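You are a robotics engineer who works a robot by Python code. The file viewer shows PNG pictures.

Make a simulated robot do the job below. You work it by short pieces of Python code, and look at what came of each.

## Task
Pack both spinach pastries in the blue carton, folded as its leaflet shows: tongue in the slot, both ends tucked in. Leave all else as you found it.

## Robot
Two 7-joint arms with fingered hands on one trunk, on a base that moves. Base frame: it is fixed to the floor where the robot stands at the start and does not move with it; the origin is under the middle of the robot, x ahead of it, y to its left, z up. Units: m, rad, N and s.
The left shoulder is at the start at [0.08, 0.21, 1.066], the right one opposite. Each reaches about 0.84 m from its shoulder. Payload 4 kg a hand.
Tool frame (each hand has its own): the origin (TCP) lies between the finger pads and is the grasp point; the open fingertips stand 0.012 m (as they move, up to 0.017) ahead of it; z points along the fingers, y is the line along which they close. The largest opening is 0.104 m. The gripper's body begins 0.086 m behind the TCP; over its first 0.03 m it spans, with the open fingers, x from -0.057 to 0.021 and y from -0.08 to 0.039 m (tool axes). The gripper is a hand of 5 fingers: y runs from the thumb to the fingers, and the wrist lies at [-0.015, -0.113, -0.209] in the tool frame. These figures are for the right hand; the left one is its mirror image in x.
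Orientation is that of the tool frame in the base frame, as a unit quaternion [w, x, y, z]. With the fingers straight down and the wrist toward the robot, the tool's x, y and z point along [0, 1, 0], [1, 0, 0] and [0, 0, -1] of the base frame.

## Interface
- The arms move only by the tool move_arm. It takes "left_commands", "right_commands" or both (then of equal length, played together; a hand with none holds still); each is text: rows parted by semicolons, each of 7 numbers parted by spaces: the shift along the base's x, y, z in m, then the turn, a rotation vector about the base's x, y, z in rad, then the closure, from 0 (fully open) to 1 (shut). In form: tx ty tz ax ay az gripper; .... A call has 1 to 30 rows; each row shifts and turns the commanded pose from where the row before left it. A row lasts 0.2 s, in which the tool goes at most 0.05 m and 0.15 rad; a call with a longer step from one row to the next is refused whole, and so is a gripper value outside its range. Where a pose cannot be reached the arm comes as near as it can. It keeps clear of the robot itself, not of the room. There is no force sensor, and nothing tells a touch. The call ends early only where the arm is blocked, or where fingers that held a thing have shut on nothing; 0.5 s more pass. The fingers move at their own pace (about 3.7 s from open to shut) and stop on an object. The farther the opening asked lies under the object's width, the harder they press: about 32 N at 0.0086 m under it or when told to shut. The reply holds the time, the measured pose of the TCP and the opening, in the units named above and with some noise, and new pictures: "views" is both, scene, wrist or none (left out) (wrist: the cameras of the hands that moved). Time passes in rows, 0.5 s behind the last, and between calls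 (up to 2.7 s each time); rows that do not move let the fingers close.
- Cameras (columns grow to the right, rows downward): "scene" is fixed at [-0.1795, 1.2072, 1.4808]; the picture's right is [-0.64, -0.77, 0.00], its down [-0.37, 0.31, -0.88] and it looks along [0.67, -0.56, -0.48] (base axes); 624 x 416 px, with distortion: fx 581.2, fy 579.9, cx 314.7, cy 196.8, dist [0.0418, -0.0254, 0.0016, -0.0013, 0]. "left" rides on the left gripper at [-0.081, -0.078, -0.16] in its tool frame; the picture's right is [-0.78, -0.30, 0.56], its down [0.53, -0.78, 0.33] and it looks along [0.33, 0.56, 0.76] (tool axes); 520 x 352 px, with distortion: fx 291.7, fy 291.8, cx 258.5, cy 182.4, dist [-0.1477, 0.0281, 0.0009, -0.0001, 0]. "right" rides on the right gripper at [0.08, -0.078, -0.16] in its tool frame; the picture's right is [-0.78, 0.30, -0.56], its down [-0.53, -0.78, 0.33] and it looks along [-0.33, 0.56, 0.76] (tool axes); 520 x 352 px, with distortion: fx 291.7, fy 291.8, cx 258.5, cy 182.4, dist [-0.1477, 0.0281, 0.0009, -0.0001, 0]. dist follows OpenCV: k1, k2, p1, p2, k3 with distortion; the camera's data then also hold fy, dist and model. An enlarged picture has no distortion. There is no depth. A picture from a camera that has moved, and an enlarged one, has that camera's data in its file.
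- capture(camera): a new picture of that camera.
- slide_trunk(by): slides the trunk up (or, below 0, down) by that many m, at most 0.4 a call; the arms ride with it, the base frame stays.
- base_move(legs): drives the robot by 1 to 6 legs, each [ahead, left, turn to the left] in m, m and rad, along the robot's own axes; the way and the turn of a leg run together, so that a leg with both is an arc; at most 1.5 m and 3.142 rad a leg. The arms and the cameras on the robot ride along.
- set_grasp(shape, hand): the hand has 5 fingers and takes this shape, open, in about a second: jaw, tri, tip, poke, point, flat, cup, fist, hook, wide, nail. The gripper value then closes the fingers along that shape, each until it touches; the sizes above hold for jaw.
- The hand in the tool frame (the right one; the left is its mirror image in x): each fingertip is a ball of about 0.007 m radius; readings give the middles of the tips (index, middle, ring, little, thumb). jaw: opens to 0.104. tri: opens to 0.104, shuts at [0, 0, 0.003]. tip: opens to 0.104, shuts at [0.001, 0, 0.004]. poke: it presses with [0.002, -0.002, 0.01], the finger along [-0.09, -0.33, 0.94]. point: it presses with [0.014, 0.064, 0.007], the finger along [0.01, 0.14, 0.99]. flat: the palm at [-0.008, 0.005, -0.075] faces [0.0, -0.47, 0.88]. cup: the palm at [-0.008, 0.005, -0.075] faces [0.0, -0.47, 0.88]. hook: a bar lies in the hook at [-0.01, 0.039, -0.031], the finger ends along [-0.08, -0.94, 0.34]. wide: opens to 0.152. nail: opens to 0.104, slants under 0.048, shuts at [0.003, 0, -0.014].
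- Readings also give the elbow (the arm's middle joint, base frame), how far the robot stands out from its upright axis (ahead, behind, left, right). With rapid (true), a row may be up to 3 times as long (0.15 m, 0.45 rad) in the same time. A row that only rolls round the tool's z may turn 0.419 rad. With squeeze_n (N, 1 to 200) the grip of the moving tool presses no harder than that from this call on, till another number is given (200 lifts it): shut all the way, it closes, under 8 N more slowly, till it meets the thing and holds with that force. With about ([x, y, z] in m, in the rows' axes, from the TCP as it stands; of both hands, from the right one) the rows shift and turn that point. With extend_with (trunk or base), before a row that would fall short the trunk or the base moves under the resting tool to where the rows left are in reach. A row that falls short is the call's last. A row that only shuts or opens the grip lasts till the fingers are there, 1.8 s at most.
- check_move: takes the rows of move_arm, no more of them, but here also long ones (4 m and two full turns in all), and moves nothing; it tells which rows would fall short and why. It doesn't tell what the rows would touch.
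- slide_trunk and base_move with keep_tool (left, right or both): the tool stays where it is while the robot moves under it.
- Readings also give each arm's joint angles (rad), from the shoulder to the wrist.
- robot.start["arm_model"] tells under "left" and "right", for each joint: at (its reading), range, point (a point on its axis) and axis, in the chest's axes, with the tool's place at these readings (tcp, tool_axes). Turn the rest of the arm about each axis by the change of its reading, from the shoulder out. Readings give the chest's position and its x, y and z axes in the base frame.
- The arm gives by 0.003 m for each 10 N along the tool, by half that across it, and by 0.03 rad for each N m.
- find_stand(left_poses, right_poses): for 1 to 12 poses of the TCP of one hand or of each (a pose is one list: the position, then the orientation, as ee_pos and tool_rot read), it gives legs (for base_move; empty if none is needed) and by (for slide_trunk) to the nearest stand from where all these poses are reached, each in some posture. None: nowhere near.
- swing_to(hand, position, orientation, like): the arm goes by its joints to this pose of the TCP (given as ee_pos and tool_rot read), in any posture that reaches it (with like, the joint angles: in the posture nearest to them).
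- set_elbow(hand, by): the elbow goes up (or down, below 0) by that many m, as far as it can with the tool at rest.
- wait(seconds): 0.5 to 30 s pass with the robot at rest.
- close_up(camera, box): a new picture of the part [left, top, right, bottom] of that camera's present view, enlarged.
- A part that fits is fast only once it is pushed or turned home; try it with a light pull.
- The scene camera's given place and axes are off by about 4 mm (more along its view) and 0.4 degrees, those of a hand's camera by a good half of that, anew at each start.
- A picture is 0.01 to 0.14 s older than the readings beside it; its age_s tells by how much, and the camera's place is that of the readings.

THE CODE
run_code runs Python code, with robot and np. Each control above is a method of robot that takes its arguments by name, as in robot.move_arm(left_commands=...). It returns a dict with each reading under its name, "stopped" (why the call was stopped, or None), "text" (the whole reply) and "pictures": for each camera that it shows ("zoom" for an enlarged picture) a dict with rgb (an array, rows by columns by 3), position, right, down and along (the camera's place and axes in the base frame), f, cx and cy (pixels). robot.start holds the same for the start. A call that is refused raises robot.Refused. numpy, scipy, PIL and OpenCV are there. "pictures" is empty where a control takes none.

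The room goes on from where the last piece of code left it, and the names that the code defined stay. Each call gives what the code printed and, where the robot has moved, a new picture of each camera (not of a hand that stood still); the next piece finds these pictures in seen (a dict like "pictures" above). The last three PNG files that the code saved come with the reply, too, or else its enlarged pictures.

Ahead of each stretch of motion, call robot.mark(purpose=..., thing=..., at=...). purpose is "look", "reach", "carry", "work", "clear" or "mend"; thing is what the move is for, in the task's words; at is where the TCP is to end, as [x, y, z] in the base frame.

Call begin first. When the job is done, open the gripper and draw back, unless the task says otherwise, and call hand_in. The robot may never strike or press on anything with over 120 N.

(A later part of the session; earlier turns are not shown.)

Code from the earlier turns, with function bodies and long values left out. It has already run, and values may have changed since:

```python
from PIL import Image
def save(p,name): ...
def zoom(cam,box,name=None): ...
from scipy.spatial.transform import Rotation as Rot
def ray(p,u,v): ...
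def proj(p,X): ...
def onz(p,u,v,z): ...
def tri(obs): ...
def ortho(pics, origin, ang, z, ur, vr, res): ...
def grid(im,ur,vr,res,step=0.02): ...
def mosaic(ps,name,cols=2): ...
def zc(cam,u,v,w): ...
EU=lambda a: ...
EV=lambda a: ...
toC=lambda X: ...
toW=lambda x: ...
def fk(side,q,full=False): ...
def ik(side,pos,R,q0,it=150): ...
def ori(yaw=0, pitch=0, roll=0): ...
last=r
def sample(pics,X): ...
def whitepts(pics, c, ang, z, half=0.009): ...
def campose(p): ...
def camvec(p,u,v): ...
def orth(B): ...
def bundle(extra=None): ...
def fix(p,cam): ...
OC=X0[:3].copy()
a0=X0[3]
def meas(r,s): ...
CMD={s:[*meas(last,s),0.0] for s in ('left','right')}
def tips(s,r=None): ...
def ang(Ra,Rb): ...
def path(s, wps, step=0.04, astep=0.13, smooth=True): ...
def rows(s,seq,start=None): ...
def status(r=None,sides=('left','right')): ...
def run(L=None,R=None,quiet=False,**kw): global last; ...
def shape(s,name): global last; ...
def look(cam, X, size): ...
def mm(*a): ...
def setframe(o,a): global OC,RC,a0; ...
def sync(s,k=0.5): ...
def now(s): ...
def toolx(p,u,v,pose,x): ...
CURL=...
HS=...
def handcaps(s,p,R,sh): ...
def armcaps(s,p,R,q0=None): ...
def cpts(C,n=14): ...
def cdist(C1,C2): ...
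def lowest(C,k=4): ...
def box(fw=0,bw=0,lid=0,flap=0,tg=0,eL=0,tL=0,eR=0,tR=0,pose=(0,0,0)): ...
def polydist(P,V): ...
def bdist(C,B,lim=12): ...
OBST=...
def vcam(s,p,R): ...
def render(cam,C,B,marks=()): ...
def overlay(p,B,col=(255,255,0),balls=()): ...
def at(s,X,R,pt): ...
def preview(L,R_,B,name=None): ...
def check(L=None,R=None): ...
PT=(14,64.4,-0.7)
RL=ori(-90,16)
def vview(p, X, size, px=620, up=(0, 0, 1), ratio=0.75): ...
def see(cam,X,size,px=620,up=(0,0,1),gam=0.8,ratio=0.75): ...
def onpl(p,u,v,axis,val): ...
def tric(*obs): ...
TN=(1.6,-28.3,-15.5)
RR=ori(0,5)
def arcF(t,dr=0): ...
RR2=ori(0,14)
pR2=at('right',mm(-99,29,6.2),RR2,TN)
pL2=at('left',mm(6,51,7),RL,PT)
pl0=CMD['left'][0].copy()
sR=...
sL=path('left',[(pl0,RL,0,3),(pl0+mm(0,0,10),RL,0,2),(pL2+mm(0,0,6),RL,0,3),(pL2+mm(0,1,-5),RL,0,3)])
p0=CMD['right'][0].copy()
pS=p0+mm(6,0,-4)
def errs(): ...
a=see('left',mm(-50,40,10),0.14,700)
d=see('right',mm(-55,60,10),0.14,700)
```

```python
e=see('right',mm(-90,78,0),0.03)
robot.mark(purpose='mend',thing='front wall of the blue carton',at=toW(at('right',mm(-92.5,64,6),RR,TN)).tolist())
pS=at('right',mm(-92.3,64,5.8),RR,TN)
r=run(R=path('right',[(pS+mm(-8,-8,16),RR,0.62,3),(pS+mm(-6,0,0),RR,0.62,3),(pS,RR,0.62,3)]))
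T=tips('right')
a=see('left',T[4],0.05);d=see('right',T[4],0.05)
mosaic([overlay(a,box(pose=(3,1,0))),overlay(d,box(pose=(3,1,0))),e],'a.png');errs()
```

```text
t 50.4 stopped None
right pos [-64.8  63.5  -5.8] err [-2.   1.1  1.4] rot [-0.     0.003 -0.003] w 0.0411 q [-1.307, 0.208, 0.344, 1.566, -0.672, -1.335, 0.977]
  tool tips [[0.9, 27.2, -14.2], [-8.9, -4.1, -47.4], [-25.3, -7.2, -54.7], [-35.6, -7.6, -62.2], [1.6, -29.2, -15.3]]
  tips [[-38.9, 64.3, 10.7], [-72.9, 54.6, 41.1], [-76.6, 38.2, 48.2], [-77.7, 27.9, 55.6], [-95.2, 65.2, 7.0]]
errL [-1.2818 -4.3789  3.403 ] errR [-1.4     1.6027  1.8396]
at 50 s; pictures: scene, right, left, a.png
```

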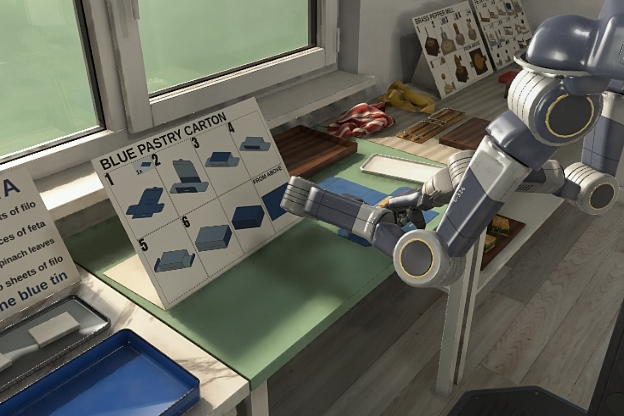

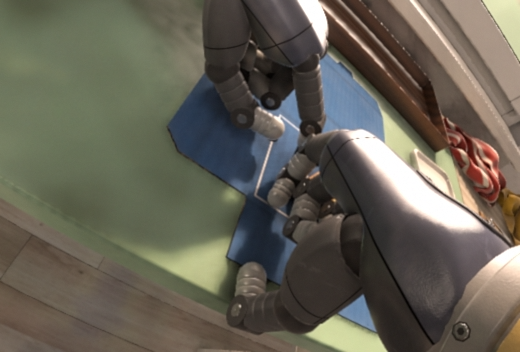

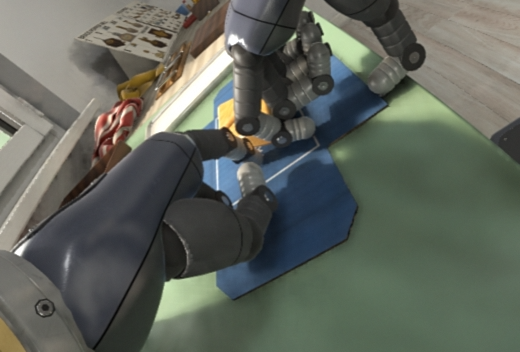

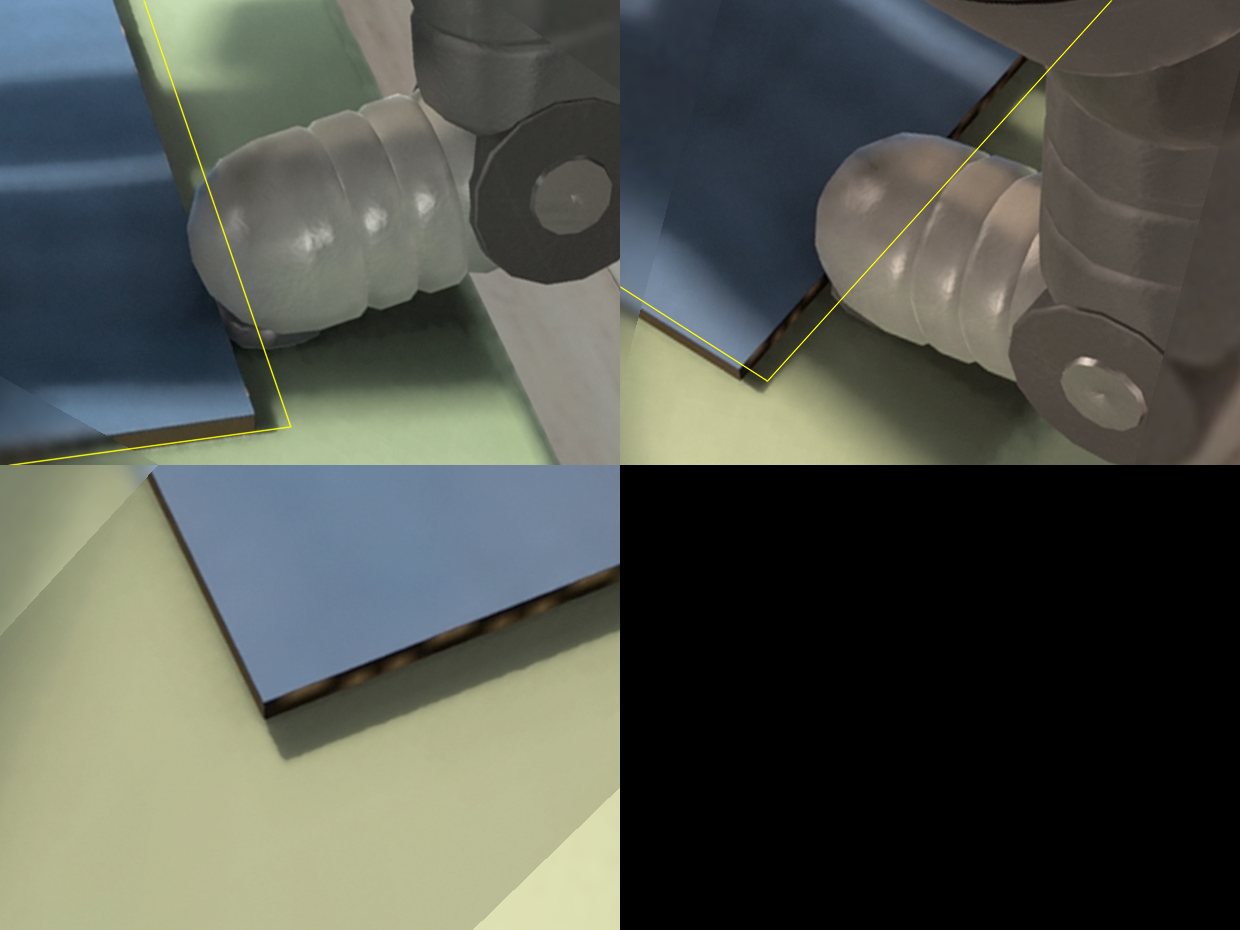

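```python
robot.mark(purpose='work',thing='front wall of the blue carton',at=toW(pS+mm(65,0,30)).tolist())
r=run(R=path('right',[(arcF(4,1),RR,0.62),(arcF(9,1.8),RR,0.62),(arcF(15,2.4),RR,0.62),(arcF(22,3),RR,0.62),(arcF(28,3.3),RR,0.62)]))
a=see('left',mm(-65,66,10),0.09);d=see('right',mm(-65,70,10),0.09)
mosaic([overlay(a,box(25,pose=(5,1,0))),overlay(d,box(25,pose=(5,1,0)))],'a.png');errs()
```

```text
t 51.9 stopped None
right pos [-56.5  63.4  11.2] err [-1.7  1.  -0.6] rot [-0.002 -0.001 -0.005] w 0.0408 q [-1.288, 0.237, 0.347, 1.592, -0.67, -1.365, 0.925]
  tool tips [[0.9, 27.2, -14.2], [-8.9, -4.1, -47.4], [-25.3, -7.2, -54.7], [-35.6, -7.6, -62.2], [0.8, -26.5, -14.9]]
  tips [[-30.6, 64.2, 27.8], [-64.8, 54.7, 58.1], [-68.6, 38.3, 65.1], [-69.7, 28.0, 72.6], [-84.2, 64.4, 23.8]]
errL [-0.2555 -2.5755  3.1606] errR [ 0.3741  1.0156 -0.8033]
at 52 s; pictures: scene, right, a.png
```

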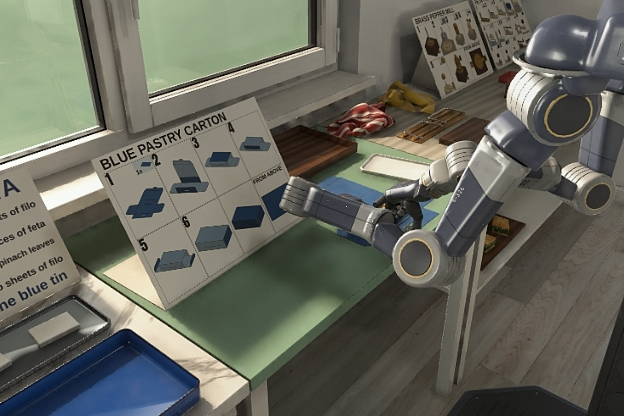

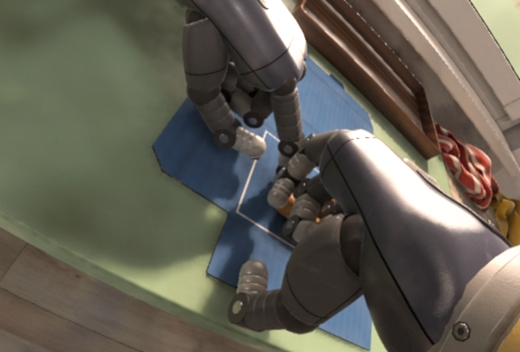

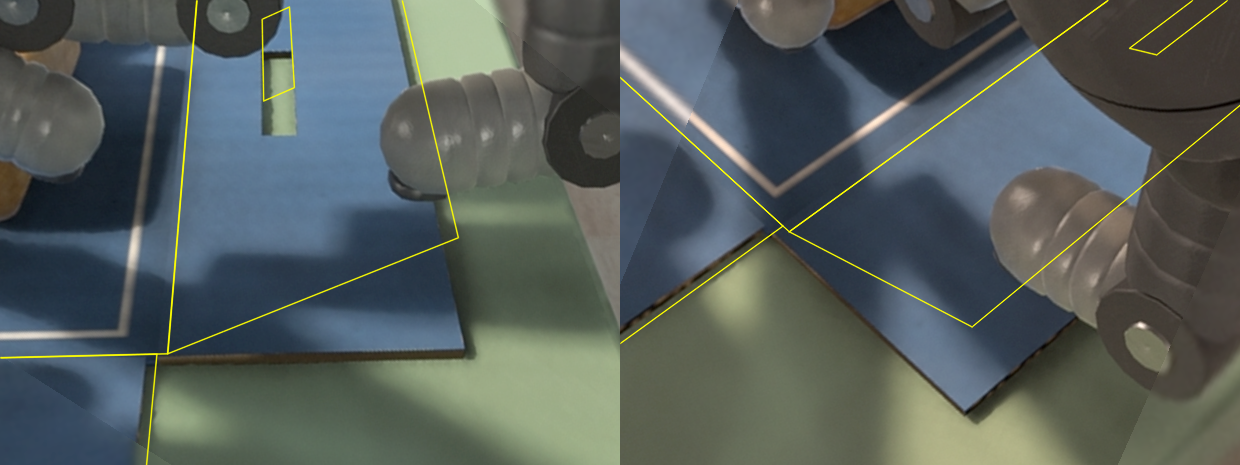

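```python
def fitpose(obs):
    A=np.array([o[0] for o in obs],float);Bp=np.array([o[1][:2] for o in obs],float)
    a_,b_=A-A.mean(0),Bp-Bp.mean(0);t=np.arctan2((a_[:,0]*b_[:,1]-a_[:,1]*b_[:,0]).sum(),(a_*b_).sum())
    Rm=np.array([[np.cos(t),-np.sin(t)],[np.sin(t),np.cos(t)]]);c=Bp.mean(0)-Rm@A.mean(0)
    return (round(c[0],1),round(c[1],1),round(np.degrees(t),2))
def B2C(pose,x):
    return Rot.from_euler('z',pose[2],degrees=True).apply(np.array(x,float)/1000)+mm(pose[0],pose[1],0)
def pastr(pose):
    return {'A':np.array([B2C(pose,x) for x in ((-28,53,20),(-30,-11,20),(27,18,20))]),'B':np.array([B2C(pose,x) for x in ((25,9,20),(25,-55,20),(-30,-23,20))])}
BP=(-52,1,0)
RLh=ori(-90,14);pLh=at('left',B2C(BP,(12,48,7)),RLh,PT)
def backpose(th,r=135,v=-66,yaw=80,roll=None):
    t=np.radians(th);c=B2C(BP,(49.5+r*np.cos(t)+9.3*np.sin(t),v,r*np.sin(t)-9.3*np.cos(t)))
    ro=max(0,0.72*(th-12)) if roll is None else roll
    R=Rot.from_euler('y',-ro,degrees=True).as_matrix()@ori(yaw,35)
    return at('right',c,R,TN),R
ims=[]
for th in (10,30,50,70,90,115):
    p,R=backpose(th);print(th)
    im=preview((pLh,RLh,'point'),(p,R,'nail'),dict(box(0,th,pose=BP),**pastr(BP)))
    if th in (10,90): ims+=im
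RLd=ori(-70,-4)
for bp in ((7,1,0),BP):
    im=preview((at('left',B2C(bp,(-83,3,7)),RLd,PT),RLd,'point'),(backpose(10)[0]+mm(0,-30,0),backpose(10)[1],'nail'),dict(box(pose=bp),**pastr(bp)))
mosaic(ims+im,'a.png',3)
Image.fromarray(grid(ortho([fix(robot.capture(camera='left')['pictures']['left'],'left'),look('left',mm(-60,40,0),0.2)],OC,a0,OC[2],(-0.125,0.075),(-0.16,0.16),0.0003),(-0.125,0.075),(-0.16,0.16),0.0003,0.01)).save('b.png')
```

```text
10
L (array([ 1.01,  0.55, -1.22,  1.34,  1.4 , -1.45, -1.5 ]), 0.0, 0.56) [(-0.3, 'l_idx2'), (8.9, 'l_mid1'), (9.6, 'l_mid2')] {'base': (-0.3, 'l_idx2'), 'eL': (8.9, 'l_mid1'), 'tL': (11.2, 'l_mid1')} {}
R (array([-0.11,  0.78,  0.45,  0.55,  0.95, -1.44, -1.82]), 0.0, 0.51) [(-1.4, 'r_th1'), (0.6, 'r_th2'), (32.3, 'r_th0')] {'lid': (1.0, 'r_th1'), 'flap': (7.0, 'r_mid1')} {}
  LR (150.3, 'l_lit0', 'r_idx1')
30
L (array([ 1.01,  0.55, -1.22,  1.34,  1.4 , -1.45, -1.5 ]), 0.0, 0.56) [(-0.3, 'l_idx2'), (8.9, 'l_mid1'), (9.6, 'l_mid2')] {'base': (-0.3, 'l_idx2'), 'eL': (8.9, 'l_mid1'), 'tL': (11.2, 'l_mid1')} {}
R (array([-0.2 ,  0.61,  0.45,  0.95,  1.05, -1.48, -1.83]), 0.0, 0.53) [(43.2, 'r_th1'), (45.2, 'r_th2'), (75.8, 'r_th0')] {'lid': (0.9, 'r_th1'), 'flap': (4.5, 'r_mid1')} {}
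  LR (137.7, 'l_palm', 'r_idx1')
50
L (array([ 1.01,  0.55, -1.22,  1.34,  1.4 , -1.45, -1.5 ]), 0.0, 0.56) [(-0.3, 'l_idx2'), (8.9, 'l_mid1'), (9.6, 'l_mid2')] {'base': (-0.3, 'l_idx2'), 'bw': (9.5, 'l_lit0'), 'lid': (10.9, 'l_lit0'), 'eL': (8.9, 'l_mid1'), 'tL': (11.2, 'l_mid1')} {}
R (array([-0.36,  0.46,  0.6 ,  1.28,  1.11, -1.5 , -1.93]), 0.0, 0.51) [(80.9, 'r_th1'), (82.9, 'r_th2'), (108.3, 'r_cam')] {'lid': (0.9, 'r_th1'), 'flap': (0.9, 'r_ring1')} {}
  LR (128.3, 'l_palm', 'r_idx1')
70
L (array([ 1.01,  0.55, -1.22,  1.34,  1.4 , -1.45, -1.5 ]), 0.0, 0.56) [(-0.3, 'l_idx2'), (8.9, 'l_mid1'), (9.6, 'l_mid2')] {'base': (-0.3, 'l_idx2'), 'bw': (7.5, 'l_ring0'), 'lid': (9.4, 'l_lit0'), 'eL': (8.9, 'l_mid1'), 'tL': (11.2, 'l_mid1')} {}
R (array([-1.87, -0.75,  1.48,  1.58, -0.95,  0.66,  0.92]), 0.1145, 0.0) [(98.9, 'r_cam'), (107.3, 'r_th1'), (109.3, 'r_th2')] {'lid': (0.9, 'r_th1'), 'flap': (-2.4, 'r_ring1')} {}
  LR (126.9, 'l_palm', 'r_idx1')
90
L (array([ 1.01,  0.55, -1.22,  1.34,  1.4 , -1.45, -1.5 ]), 0.0, 0.56) [(-0.3, 'l_idx2'), (8.9, 'l_mid1'), (9.6, 'l_mid2')] {'base': (-0.3, 'l_idx2'), 'bw': (5.3, 'l_ring0'), 'lid': (7.9, 'l_ring0'), 'eL': (8.9, 'l_mid1'), 'tL': (11.2, 'l_mid1')} {}
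R (array([-1.79, -0.56,  1.35,  1.72, -1.09,  0.72,  0.67]), 0.0, 0.07) [(74.7, 'r_cam'), (119.2, 'r_th1'), (121.2, 'r_th2')] {'lid': (0.9, 'r_th1'), 'flap': (-4.1, 'r_ring1'), 'tg': (10.8, 'r_idx2')} {}
  LR (127.1, 'l_idx0', 'r_idx2')
115
L (array([ 1.01,  0.55, -1.22,  1.34,  1.4 , -1.45, -1.5 ]), 0.0, 0.56) [(-0.3, 'l_idx2'), (8.9, 'l_mid1'), (9.6, 'l_mid2')] {'base': (-0.3, 'l_idx2'), 'bw': (3.9, 'l_mid0'), 'lid': (-3.2, 'l_idx0'), 'eL': (8.9, 'l_mid1'), 'tL': (11.2, 'l_mid1')} {}
R (array([-1.87, -0.99,  0.81,  1.79, -2.84, -0.58,  2.28]), 0.0095, 0.0) [(24.9, 'r_cam'), (99.9, 'r_flange'), (111.7, 'r_th1')] {'lid': (0.9, 'r_th1'), 'flap': (-5.9, 'r_mid1'), 'tg': (6.6, 'r_idx2')} {}
  LR (118.7, 'l_idx0', 'r_idx2')
L (array([ 1.02,  0.06, -1.13,  1.86,  0.56, -1.59, -1.01]), 0.0, 0.41) [(-0.3, 'l_idx2'), (17.4, 'l_idx1'), (26.4, 'l_th2')] {'fw': (-0.3, 'l_idx2')} {}
R (array([-0.05,  0.79,  0.48,  0.53,  0.92, -1.5 , -1.85]), 0.0, 0.5) [(-1.4, 'r_th1'), (0.6, 'r_th2'), (32.3, 'r_th0')] {} {'tray': (22.8, 'r_th1')}
  LR (180.5, 'l_palm', 'r_idx0')
L (array([ 0.82, -0.27, -0.76,  2.04,  0.37, -1.68, -1.25]), 0.0, 0.33) [(-0.3, 'l_idx2'), (17.4, 'l_idx1'), (26.4, 'l_th2')] {'fw': (-0.3, 'l_idx2')} {}
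R (array([-0.05,  0.79,  0.48,  0.53,  0.92, -1.5 , -1.85]), 0.0, 0.5) [(-1.4, 'r_th1'), (0.6, 'r_th2'), (32.3, 'r_th0')] {} {'tray': (22.8, 'r_th1')}
  LR (196.6, 'l_idx0', 'r_upper')
at 52 s; pictures: a.png, b.png
```

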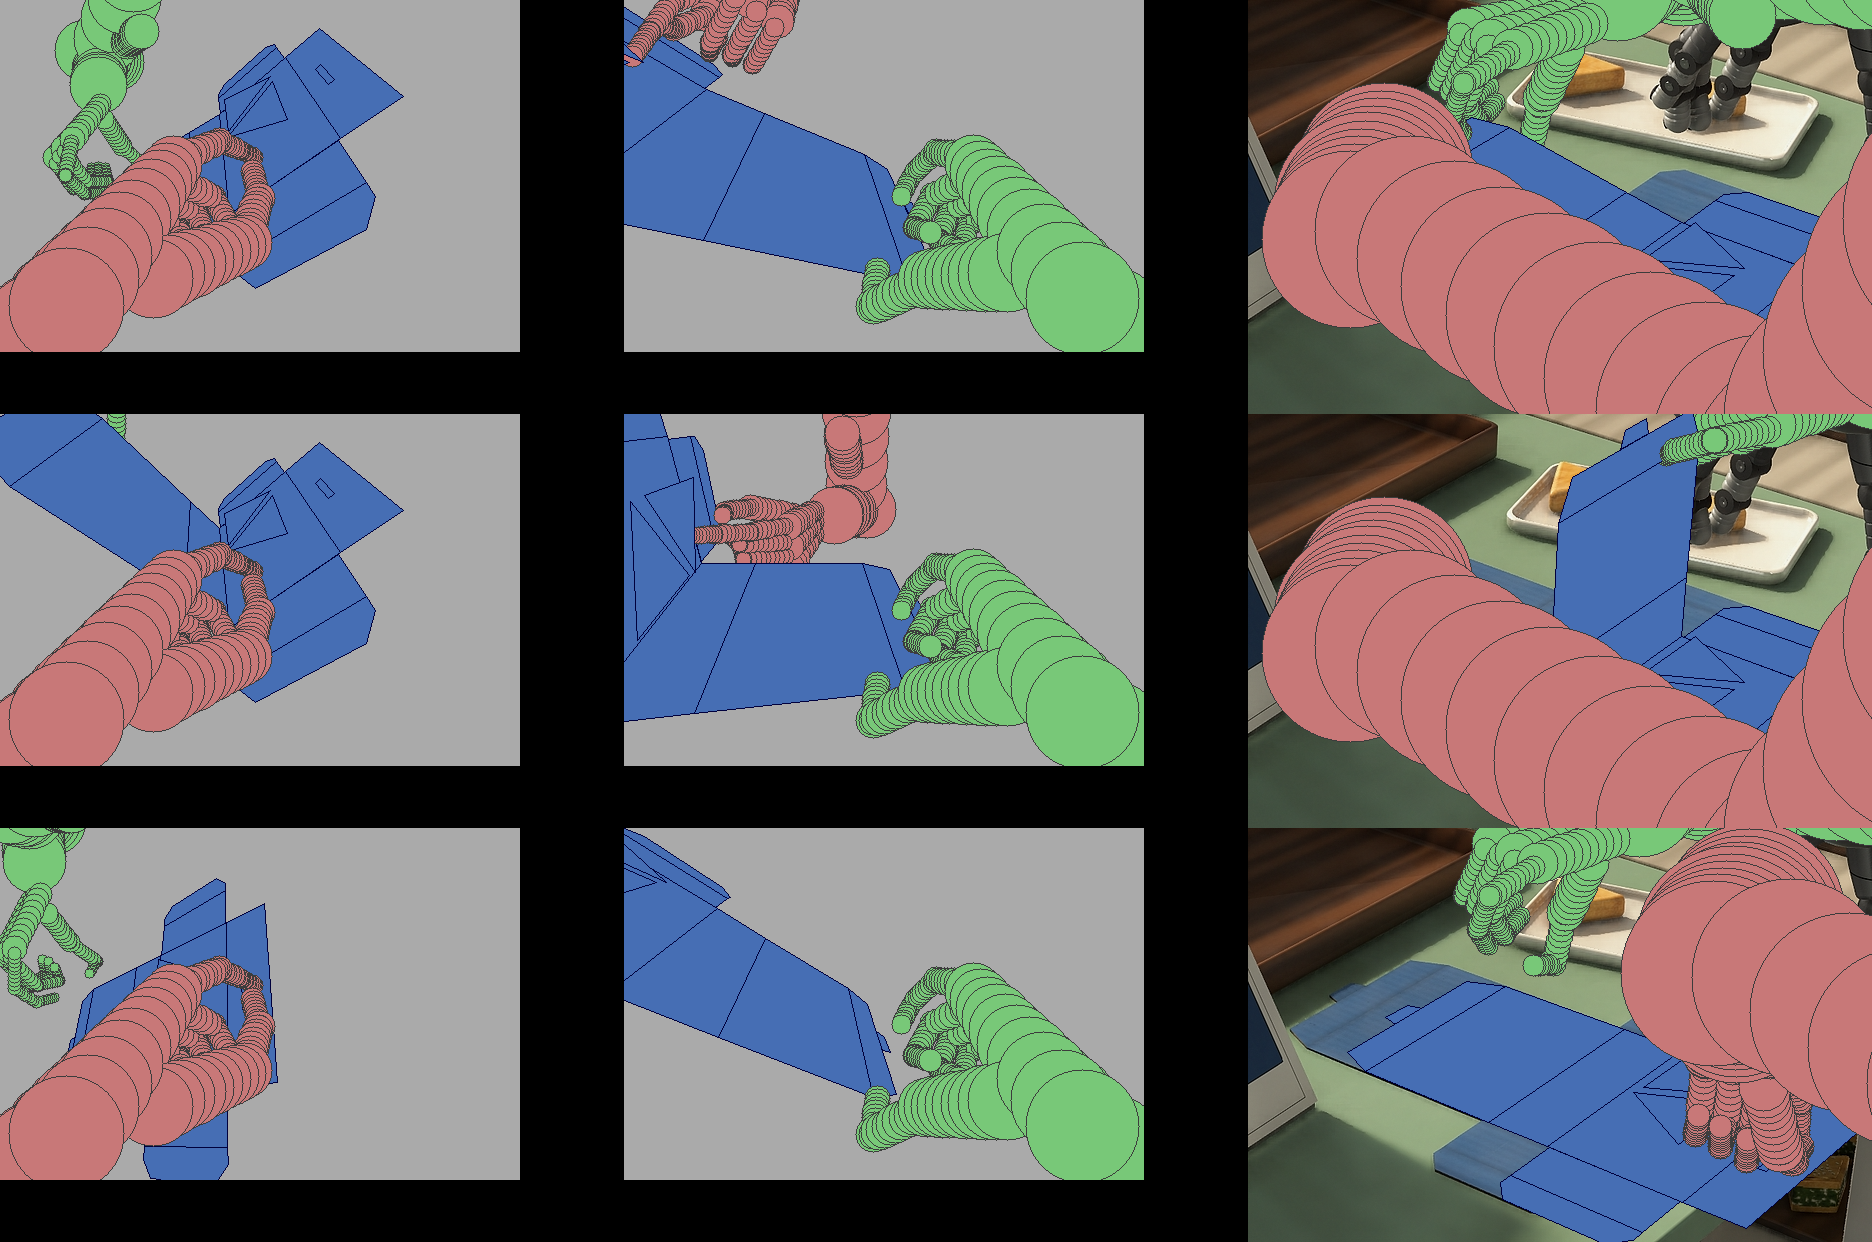

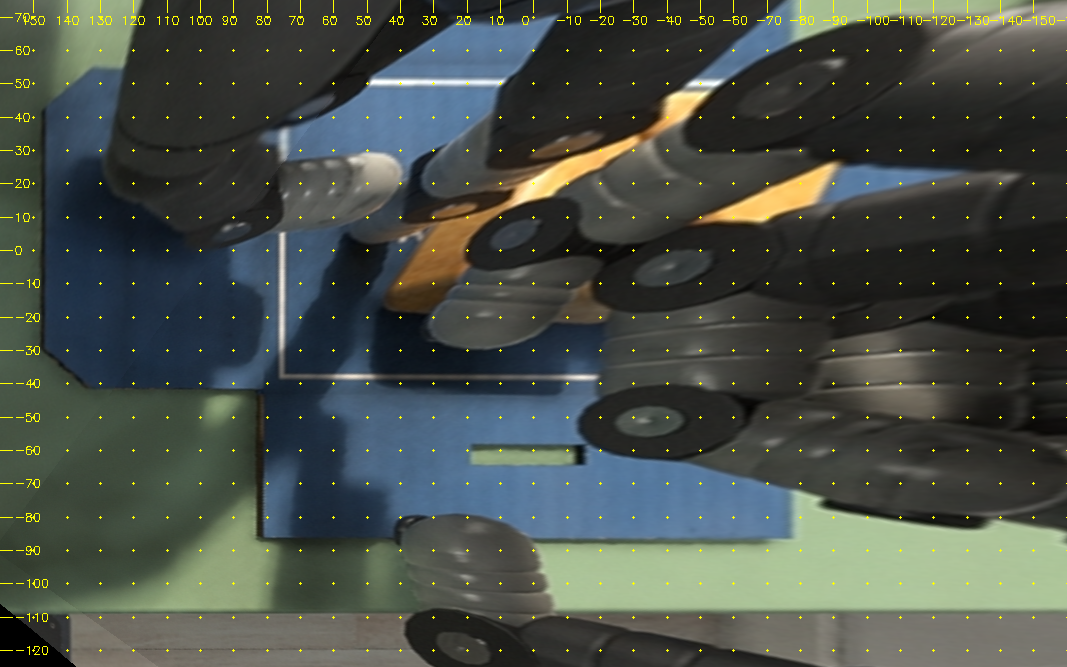

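```python
SH={'left':'point','right':'nail'}
def sweep(L=None,R=None,B=None,lim=6):
    L=list(L or [tuple(CMD['left'])]);R=list(R or [tuple(CMD['right'])]);n=max(len(L),len(R));L+=[L[-1]]*(n-len(L));R+=[R[-1]]*(n-len(R))
    q={s:np.array(last[s+'_joint angles']) for s in CMD};best=(999,)
    for i in range(n):
        C={};msg=[]
        for s,x in (('left',L[i]),('right',R[i])):
            A,inf=armcaps(s,x[0],x[1],q[s]);q[s]=inf[0];H=handcaps(s,x[0],x[1],SH[s]);C[s]=H+A
            Bi=(B(i) if callable(B) else B) or {}
            d=dict(bdist(H,Bi,lim),**bdist(C[s],OBST,15))
            if d: msg.append(d)
            if inf[1]>0.002 or inf[2]<0.1: msg.append((s,inf))
            lo=lowest([c for c in C[s] if max(c[1][0],c[2][0])+c[3]>-0.11],1)[0]
            if lo[0]<1: msg.append(lo)
        d=cdist(C['left'],C['right']);best=min(best,d+(i,))
        if msg: print(i,*msg)
    print('min LR',best,'end q',q)
robot.mark(purpose='work',thing='blue carton: draw its front wall over the table edge',at=toW(at('left',B2C(BP,(-83,3,7)),RLd,PT)).tolist())
pW,RW=backpose(10);pW=pW+mm(0,-36,6)
pD=at('left',mm(-76.5,3,7),RLd,PT);pl0=CMD['left'][0].copy();pr0=CMD['right'][0].copy()
sR=path('right',[(pr0+mm(-12,-45,30),ori(10,10),0.62,2),(mm(-20,-120,55),ori(42,22),0.58,5),(pW+mm(-5,-3,16),RW,0.56,6),(pW,RW,0.56,2)])
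sL=path('left',[(pl0+mm(0,3,10),RL,0,1),(pl0+mm(-3,5,36),ori(-88,12),0,2),(pD+mm(10,10,28),RLd,0,6),(pD+mm(0,0,3),RLd,0,2),(pD+mm(0,0,-2.5),RLd,0,2),(pD+mm(-25,0,-2.5),RLd,0,4)])
sweep(sL,sR,dict(box(pose=(6.7,1.3,0)),**pastr((6.7,1.3,0))));check(sL,sR)
```

```text
0 {'base': (4.7, 'l_idx2')}
10 {'fw': (2.7, 'l_idx2')}
11 {'fw': (-1.2, 'l_idx2')} (-1.2, 'l_idx2')
12 {'fw': (-2.8, 'l_idx2')} (-2.8, 'l_idx2')
13 {'fw': (-2.8, 'l_idx2')} (-2.8, 'l_idx2')
14 {'fw': (-2.8, 'l_idx2')} (-2.8, 'l_idx2')
15 {'fw': (-0.4, 'l_idx2')} (-2.8, 'l_idx2')
16 (-2.8, 'l_idx2')
min LR (24.2, 'l_idx1', 'r_idx1', 0) end q {'left': array([ 1.24,  0.8 , -1.96,  1.93,  0.96, -1.03, -0.43]), 'right': array([ 0.18,  0.77, -0.24,  0.56,  1.47, -1.37, -1.77])}
right hand would fall short: row 10, 11, 12, 13, 14 (row 10: joint 1 at its end (1 is at the shoulder); short by 0.033 m and 0.105 rad; another posture of the arm reaches the last pose; with extend_with the robot looks for a place from which the rows are in reach)
at 52 s; pictures: scene
```

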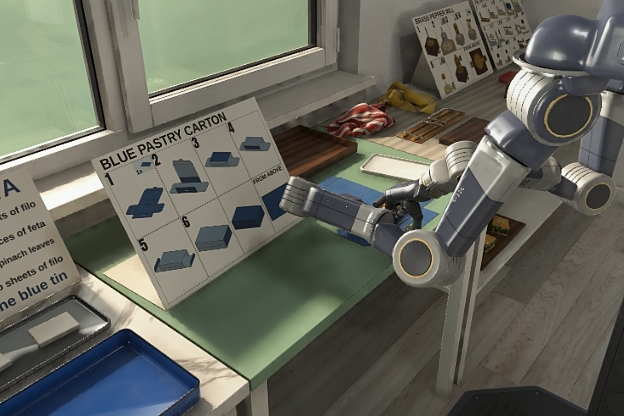

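```python
sR=path('right',[(pr0+mm(-12,-45,30),ori(10,5),0.62,2),(mm(30,-100,50),ori(58,8),0.58,6),(pW+mm(-5,-3,16),RW,0.56,5),(pW,RW,0.56,2)],astep=0.145)
sweep(sL,sR,dict(box(pose=(6.7,1.3,0)),**pastr((6.7,1.3,0))))
if check(sL,sR):
    r=run(sL,sR);errs()
    a=see('left',mm(-80,0,0),0.25,700);d=see('right',mm(100,-60,10),0.3,700)
    mosaic([overlay(a,box(pose=(-18,1,0))),overlay(d,box(pose=(-18,1,0)))],'a.png')
```

```text
0 {'base': (4.7, 'l_idx2')}
10 {'fw': (2.7, 'l_idx2')}
11 {'fw': (-1.2, 'l_idx2')} (-1.2, 'l_idx2')
12 {'fw': (-2.8, 'l_idx2')} (-2.8, 'l_idx2')
13 {'fw': (-2.8, 'l_idx2')} (-2.8, 'l_idx2')
14 {'fw': (-2.8, 'l_idx2')} (-2.8, 'l_idx2')
15 {'fw': (-0.4, 'l_idx2')} (-2.8, 'l_idx2')
16 (-2.8, 'l_idx2')
min LR (23.8, 'l_idx1', 'r_idx1', 0) end q {'left': array([ 1.24,  0.8 , -1.96,  1.93,  0.96, -1.03, -0.43]), 'right': array([ 0.2 ,  0.77, -0.3 ,  0.56,  1.51, -1.36, -1.77])}
every row is in reach
t 56.3 stopped None
left pos [-111.4   66.2    9.8] err [-1.  -2.   1.5] rot [-0.005  0.001  0.   ] w 0.096 q [1.258, -0.236, -1.189, 1.944, 0.346, -1.696, -1.251]
  tool tips [[-14.1, 62.4, -0.2], [9.3, -7.1, -57.1], [24.8, -10.6, -62.7], [37.6, -9.3, -66.6], [-17.5, 31.1, -27.2]]
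  tips [[-103.3, 2.9, 6.0], [-103.6, 72.6, 67.2], [-90.1, 80.9, 73.0], [-77.6, 83.8, 76.8], [-116.5, 29.4, 35.0]]
right pos [138.2 -67.8  24.3] err [-1.1  1.9  0.5] rot [ 0.    -0.001 -0.007] w 0.0459 q [-0.14, 0.813, 0.775, 0.597, 0.686, -1.576, -1.869]
  tool tips [[1.3, 29.6, -14.0], [-8.9, -4.1, -47.4], [-25.3, -7.2, -54.7], [-35.6, -7.6, -62.2], [1.1, -30.7, -14.6]]
  tips [[139.8, -51.6, 52.8], [141.4, -99.4, 60.8], [156.3, -109.0, 65.0], [165.6, -115.4, 70.9], [131.0, -100.6, 18.7]]
errL [-1.2725 -3.3294  0.8074] errR [-0.1666  1.5194 -1.3403]
at 56 s; pictures: scene, right, left, a.png
```

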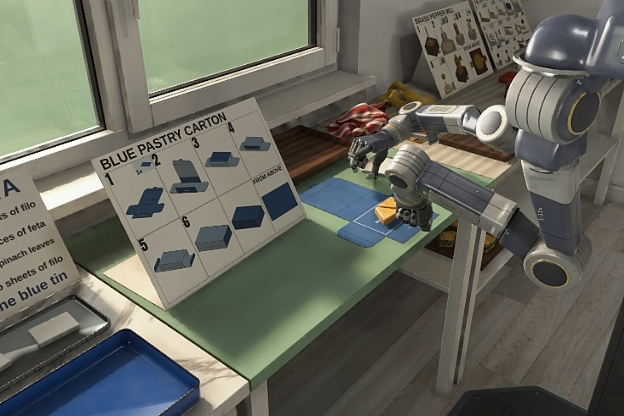

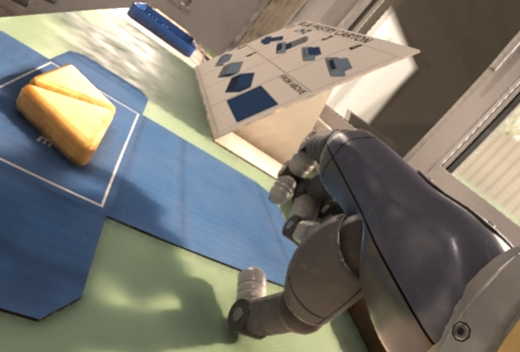

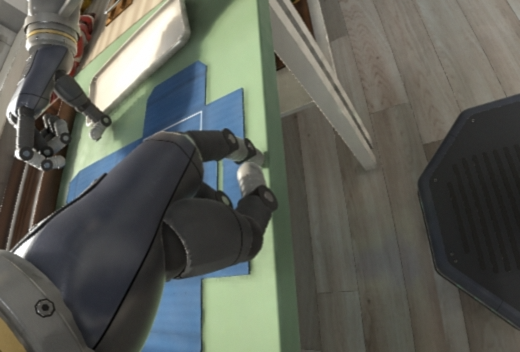

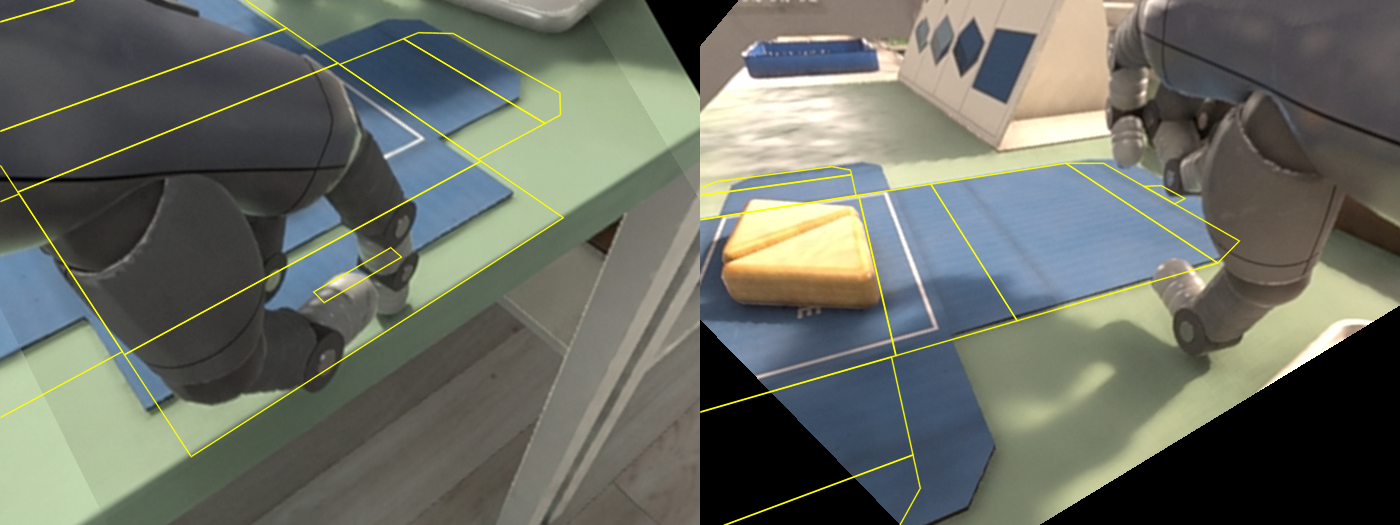

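```python
def edgefit(pics,pose,it=3,z=0.0,verbose=True):
    # fit the flat base's pose to the white frame
    pose=np.array(pose,float);s=np.arange(-0.008,0.008,0.0001)
    for k in range(it):
        A=[];b=[]
        for n,t,d,L in (((1,0),(0,1),44.4,68),((-1,0),(0,1),44.4,68),((0,1),(1,0),74.6,38),((0,-1),(1,0),74.6,38)):
            for a_ in np.linspace(-L,L,15):
                x=np.r_[np.array(n)*d+np.array(t)*a_,z];X=B2C(pose,x);N=B2C(pose,x+np.r_[n,0]*1000)-X
                col=sample(pics,toW(X+s[:,None]*N))
                if np.isnan(col).any(): continue
                g=col[:,0];bg=np.median(g);i=g.argmax()
                if g[i]-bg<35 or np.mean((col[:,2]-col[:,0])>18)<0.8 or i<15 or i>len(s)-15: continue
                w=np.clip(g-bg-0.4*(g[i]-bg),0,None)*(np.abs(s-s[i])<0.002);rr=X-mm(pose[0],pose[1],0)
                A.append([N[0],N[1],np.radians(1)*1000*(rr[0]*N[1]-rr[1]*N[0])]);b.append(1000*(w@s)/w.sum())
        if len(b)<4: print('few',len(b));return None
        A=np.array(A);b=np.array(b);W=np.ones(len(b))
        for j in range(5):
            dx=np.linalg.solve(A.T@(A*W[:,None])+1e-3*np.eye(3),A.T@(b*W));W=1/(1+((A@dx-b)/0.4)**2)
        pose+=dx
    if verbose: print('pose',np.round(pose,2),'n',len(b),'nv',int((np.abs(A[:,1])>0.5).sum()),'res',np.round(np.median(np.abs(A@dx-b)),2))
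    return pose
P1=edgefit([look('right',mm(0,0,0),0.2)],(3,1,0));P2=edgefit([look('scene',mm(0,0,0),0.22)],(3,1,0))
print(onpl(a,148,410,2,0),onpl(a,512,194,2,0))
```

```text
pose [ 3.3   4.71 -0.03] n 26 nv 10 res 0.02
pose [3.61 5.83 0.05] n 28 nv 15 res 0.01
[-90.4  83.6   0. ] [-90.1 -73.4   0. ]
at 56 s; pictures: 255_zoom.png, 257_zoom.png
```

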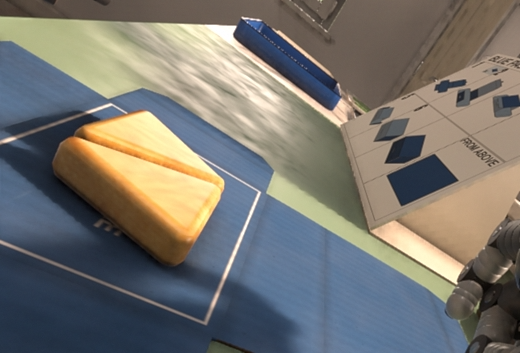

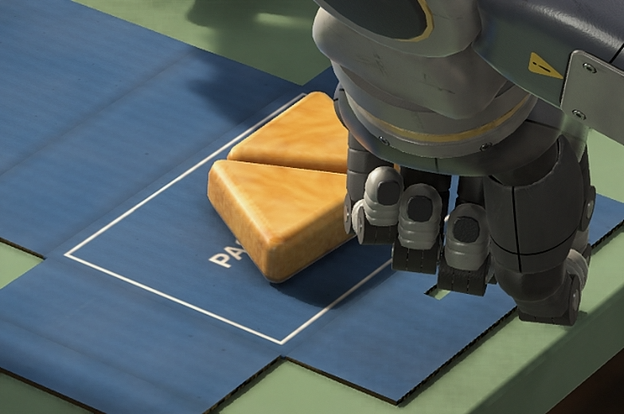

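```python
pl0=CMD['left'][0].copy();pD=pl0+mm(40,2,-1)
sL=path('left',[(pl0+mm(6,0,9),RLd,0,1),(pD+mm(-3,0,10),RLd,0,2),(pD,RLd,0,2),(pD,RLd,0,1),(pD+mm(-32,-2,0),RLd,0,5)])
sweep(sL,None,dict(box(pose=P1),**pastr(P1)))
if check(sL):
    r=run(sL);errs()
    P1=edgefit([look('right',mm(-20,0,0),0.2)],(-27,4,0));z_=look('scene',mm(-30,0,0),0.25);P2=edgefit([z_],(-27,4,0))
    a=see('left',mm(-95,0,0),0.2,700)
    mosaic([overlay(a,box(pose=(-27,4,0))),overlay(z_,box(pose=(-27,4,0)))],'a.png')
```

```text
3 {'fw': (1.2, 'l_idx2')}
4 {'fw': (-3.8, 'l_idx2')} (-3.8, 'l_idx2')
5 {'fw': (-3.8, 'l_idx2')} (-3.8, 'l_idx2')
6 {'fw': (-3.8, 'l_idx2')} (-3.8, 'l_idx2')
7 {'fw': (-3.8, 'l_idx2')} (-3.8, 'l_idx2')
8 {'fw': (-3.8, 'l_idx2')} (-3.8, 'l_idx2')
9 {'fw': (-3.8, 'l_idx2')} (-3.8, 'l_idx2')
10 {'fw': (-2.3, 'l_idx2')} (-3.8, 'l_idx2')
min LR (172.0, 'l_palm', 'r_idx0', 4) end q {'left': array([ 0.71, -0.06, -0.76,  1.91,  0.49, -1.62, -1.1 ]), 'right': array([ 0.19,  0.77, -0.29,  0.57,  1.5 , -1.36, -1.77])}
every row is in reach
t 59.0 stopped None
left pos [-102.1   66.5    9.1] err [ 0.3 -1.7  1.8] rot [-0.013 -0.008  0.006] w 0.0 q [1.363, -0.239, -1.279, 1.925, 0.344, -1.691, -1.262]
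  tool tips [[-13.7, 63.9, -0.1], [9.3, -7.1, -57.1], [24.8, -10.6, -62.7], [37.6, -9.3, -66.6], [-17.5, 31.1, -27.2]]
  tips [[-92.7, 1.9, 5.7], [-94.9, 73.4, 66.6], [-81.5, 81.7, 72.4], [-68.9, 84.8, 76.3], [-107.2, 29.9, 34.5]]
errL [-0.0868 -3.7354  2.4754] errR [-0.0622  1.2498 -0.5078]
pose [-23.86   3.2    0.85] n 20 nv 5 res 0.02
pose [-24.27   2.32   0.96] n 26 nv 15 res 0.02
at 59 s; pictures: scene, left, a.png
```

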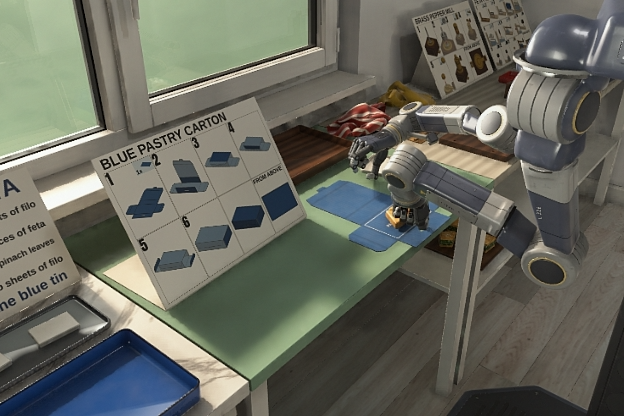

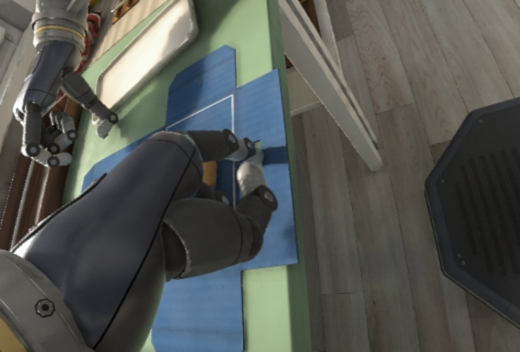

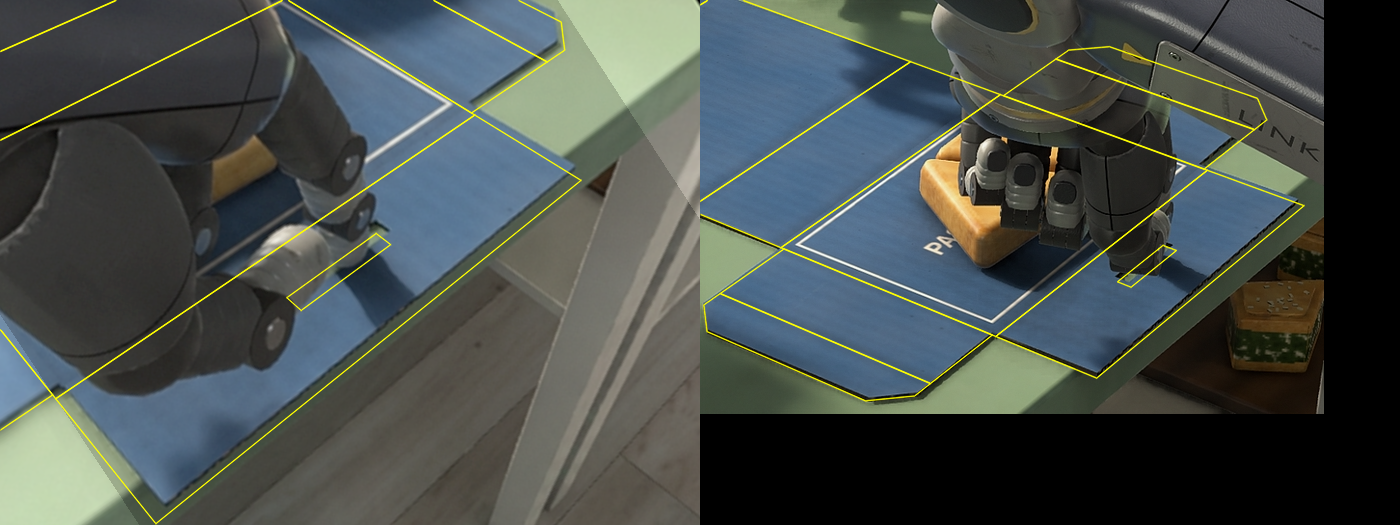

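```python
TN2=(1.1,-30.7,-14.6)
HS['nail']=dict(CURL,idx=[(6,27,-77),(3,54,-45),(1,48,-21),(1.3,29.6,-14)],th=[(0,-36,-100),(0,-38,-60),(1,-51.5,-22),TN2])
for k,v in {'mid':[(-10,29,-75),(-10,34,-34),(-9,7,-30),(-9,-4,-47)],'ring':[(-26,27,-76),(-26,31,-37),(-25,4,-37),(-25,-7,-55)],'lit':[(-42,25,-75),(-42,27,-41),(-40,3,-44),(-36,-8,-62)]}.items(): HS['nail'][k]=v
BP=(-63,2,1.5)
def backpose(th,r=152,v=-64,yaw=80,pitch=35,ro=0,bp=None):
    t=np.radians(th);c=B2C(bp or BP,(49.5+r*np.cos(t)+9.5*np.sin(t),v,r*np.sin(t)-9.5*np.cos(t)))
    R=Rot.from_euler('y',-ro,degrees=True).as_matrix()@ori(yaw,pitch)
    return at('right',c,R,TN2),R
for yaw in (80,):
  for th,pi,ro in ((9,33,0),(30,38,3),(50,42,10),(70,45,20),(90,45,30),(115,45,35),(90,45,15),(115,45,15),(90,30,15),(115,30,15)):
    p,R=backpose(th,yaw=yaw,pitch=pi,ro=ro);H=handcaps('right',p,R,'nail');B=box(0,th,pose=BP)
    print(yaw,th,pi,ro,bdist([h for h in H if 'th' not in h[0]],B,8),bdist([h for h in H if 'th' in h[0]],B,3),armcaps('right',p,R)[1])
```

```text
80 9 33 0 {} {'lid': (-1.4, 'r_th1'), 'flap': (-1.4, 'r_th1')} (array([-0.18,  0.83,  0.61,  0.53,  0.79, -1.43, -1.82]), 0.0, 0.5)
80 30 38 3 {} {'lid': (-0.2, 'r_th1'), 'flap': (-0.2, 'r_th1')} (array([-0.22,  0.71,  0.54,  0.84,  0.97, -1.53, -1.7 ]), 0.0, 0.48)
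80 50 42 10 {} {'lid': (0.3, 'r_th1'), 'flap': (0.3, 'r_th1')} (array([-0.26,  0.56,  0.5 ,  1.15,  1.15, -1.57, -1.66]), 0.0, 0.44)
80 70 45 20 {} {'lid': (0.4, 'r_th1'), 'flap': (0.4, 'r_th1')} (array([-0.35,  0.39,  0.55,  1.43,  1.29, -1.58, -1.72]), 0.0, 0.43)
80 90 45 30 {'tg': (5.7, 'r_idx2')} {'lid': (0.1, 'r_th1'), 'flap': (0.1, 'r_th1')} (array([-0.57,  0.2 ,  0.74,  1.68,  1.39, -1.55, -1.83]), 0.0, 0.46)
80 115 45 35 {} {'lid': (-1.6, 'r_th1'), 'flap': (-1.2, 'r_th1')} (array([-0.92, -0.17,  0.9 ,  1.86,  1.63, -1.31, -1.97]), 0.0, 0.7)
80 90 45 15 {} {'lid': (-1.0, 'r_th1'), 'flap': (-0.9, 'r_th1')} (array([-0.47,  0.27,  0.65,  1.64,  1.31, -1.6 , -1.55]), 0.0, 0.41)
80 115 45 15 {} {'lid': (-4.3, 'r_th1'), 'flap': (-3.3, 'r_th1')} (array([-0.86, -0.  ,  0.95,  1.84,  1.45, -1.48, -1.55]), 0.0, 0.53)
80 90 30 15 {'tg': (4.4, 'r_idx2')} {'lid': (-1.5, 'r_th1'), 'flap': (-1.5, 'r_th1')} (array([-0.48,  0.31,  0.56,  1.76,  1.02, -1.6 , -1.38]), 0.0, 0.41)
80 115 30 15 {} {'lid': (-2.4, 'r_th1'), 'flap': (-2.4, 'r_th1')} (array([-0.79,  0.06,  0.8 ,  1.97,  1.11, -1.51, -1.35]), 0.0, 0.5)
at 59 s; pictures: none, as the robot has not moved
```

```python
RW=ori(80,33);pW=at('right',mm(140,-100,15),RW,TN2)
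pl0=CMD['left'][0].copy()
sL=path('left',[(pl0+mm(-22,0,1),RLd,0,3),(pl0+mm(-39,0,0),RLd,0,4)])
sR=path('right',[(pW,RW,0.56,4)])
if check(sL,sR):
    r=run(sL,sR);errs()
    z_=see('scene',mm(20,0,0),0.36,700)
    a=see('left',mm(-110,0,0),0.2,700);d=see('right',mm(90,-80,10),0.2,700);b=see('left',mm(140,-80,20),0.16,700)
    mosaic([overlay(x,box(pose=BP)) for x in (a,z_,d,b)],'a.png')
```

```text
every row is in reach
t 60.8 stopped None
left pos [-142.6   65.5    8.9] err [-1.3 -2.7  1.6] rot [-0.004  0.003  0.   ] w 0.0956 q [1.155, -0.417, -0.979, 2.039, 0.236, -1.721, -1.41]
  tool tips [[-13.7, 59.8, 1.7], [9.3, -7.1, -57.1], [24.8, -10.6, -62.7], [37.6, -9.3, -66.6], [-17.5, 31.1, -27.2]]
  tips [[-135.2, 4.8, 3.3], [-134.8, 71.8, 66.3], [-121.2, 80.0, 72.1], [-108.7, 83.0, 75.8], [-147.7, 28.7, 34.1]]
right pos [146.6 -66.4  20.2] err [-0.4  0.6  0.8] rot [ 0.007  0.002 -0.004] w 0.0459 q [-0.127, 0.838, 0.756, 0.552, 0.66, -1.541, -1.869]
  tool tips [[1.3, 29.6, -14.0], [-8.9, -4.1, -47.4], [-25.3, -7.2, -54.7], [-35.6, -7.6, -62.2], [1.1, -30.7, -14.6]]
  tips [[148.4, -49.4, 48.2], [150.2, -97.0, 57.5], [165.2, -106.4, 61.9], [174.5, -112.6, 67.9], [139.5, -99.3, 15.6]]
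errL [-2.5503 -3.0606  2.4987] errR [-1.2861  0.9317 -0.0912]
at 61 s; pictures: scene, right, left, a.png
```

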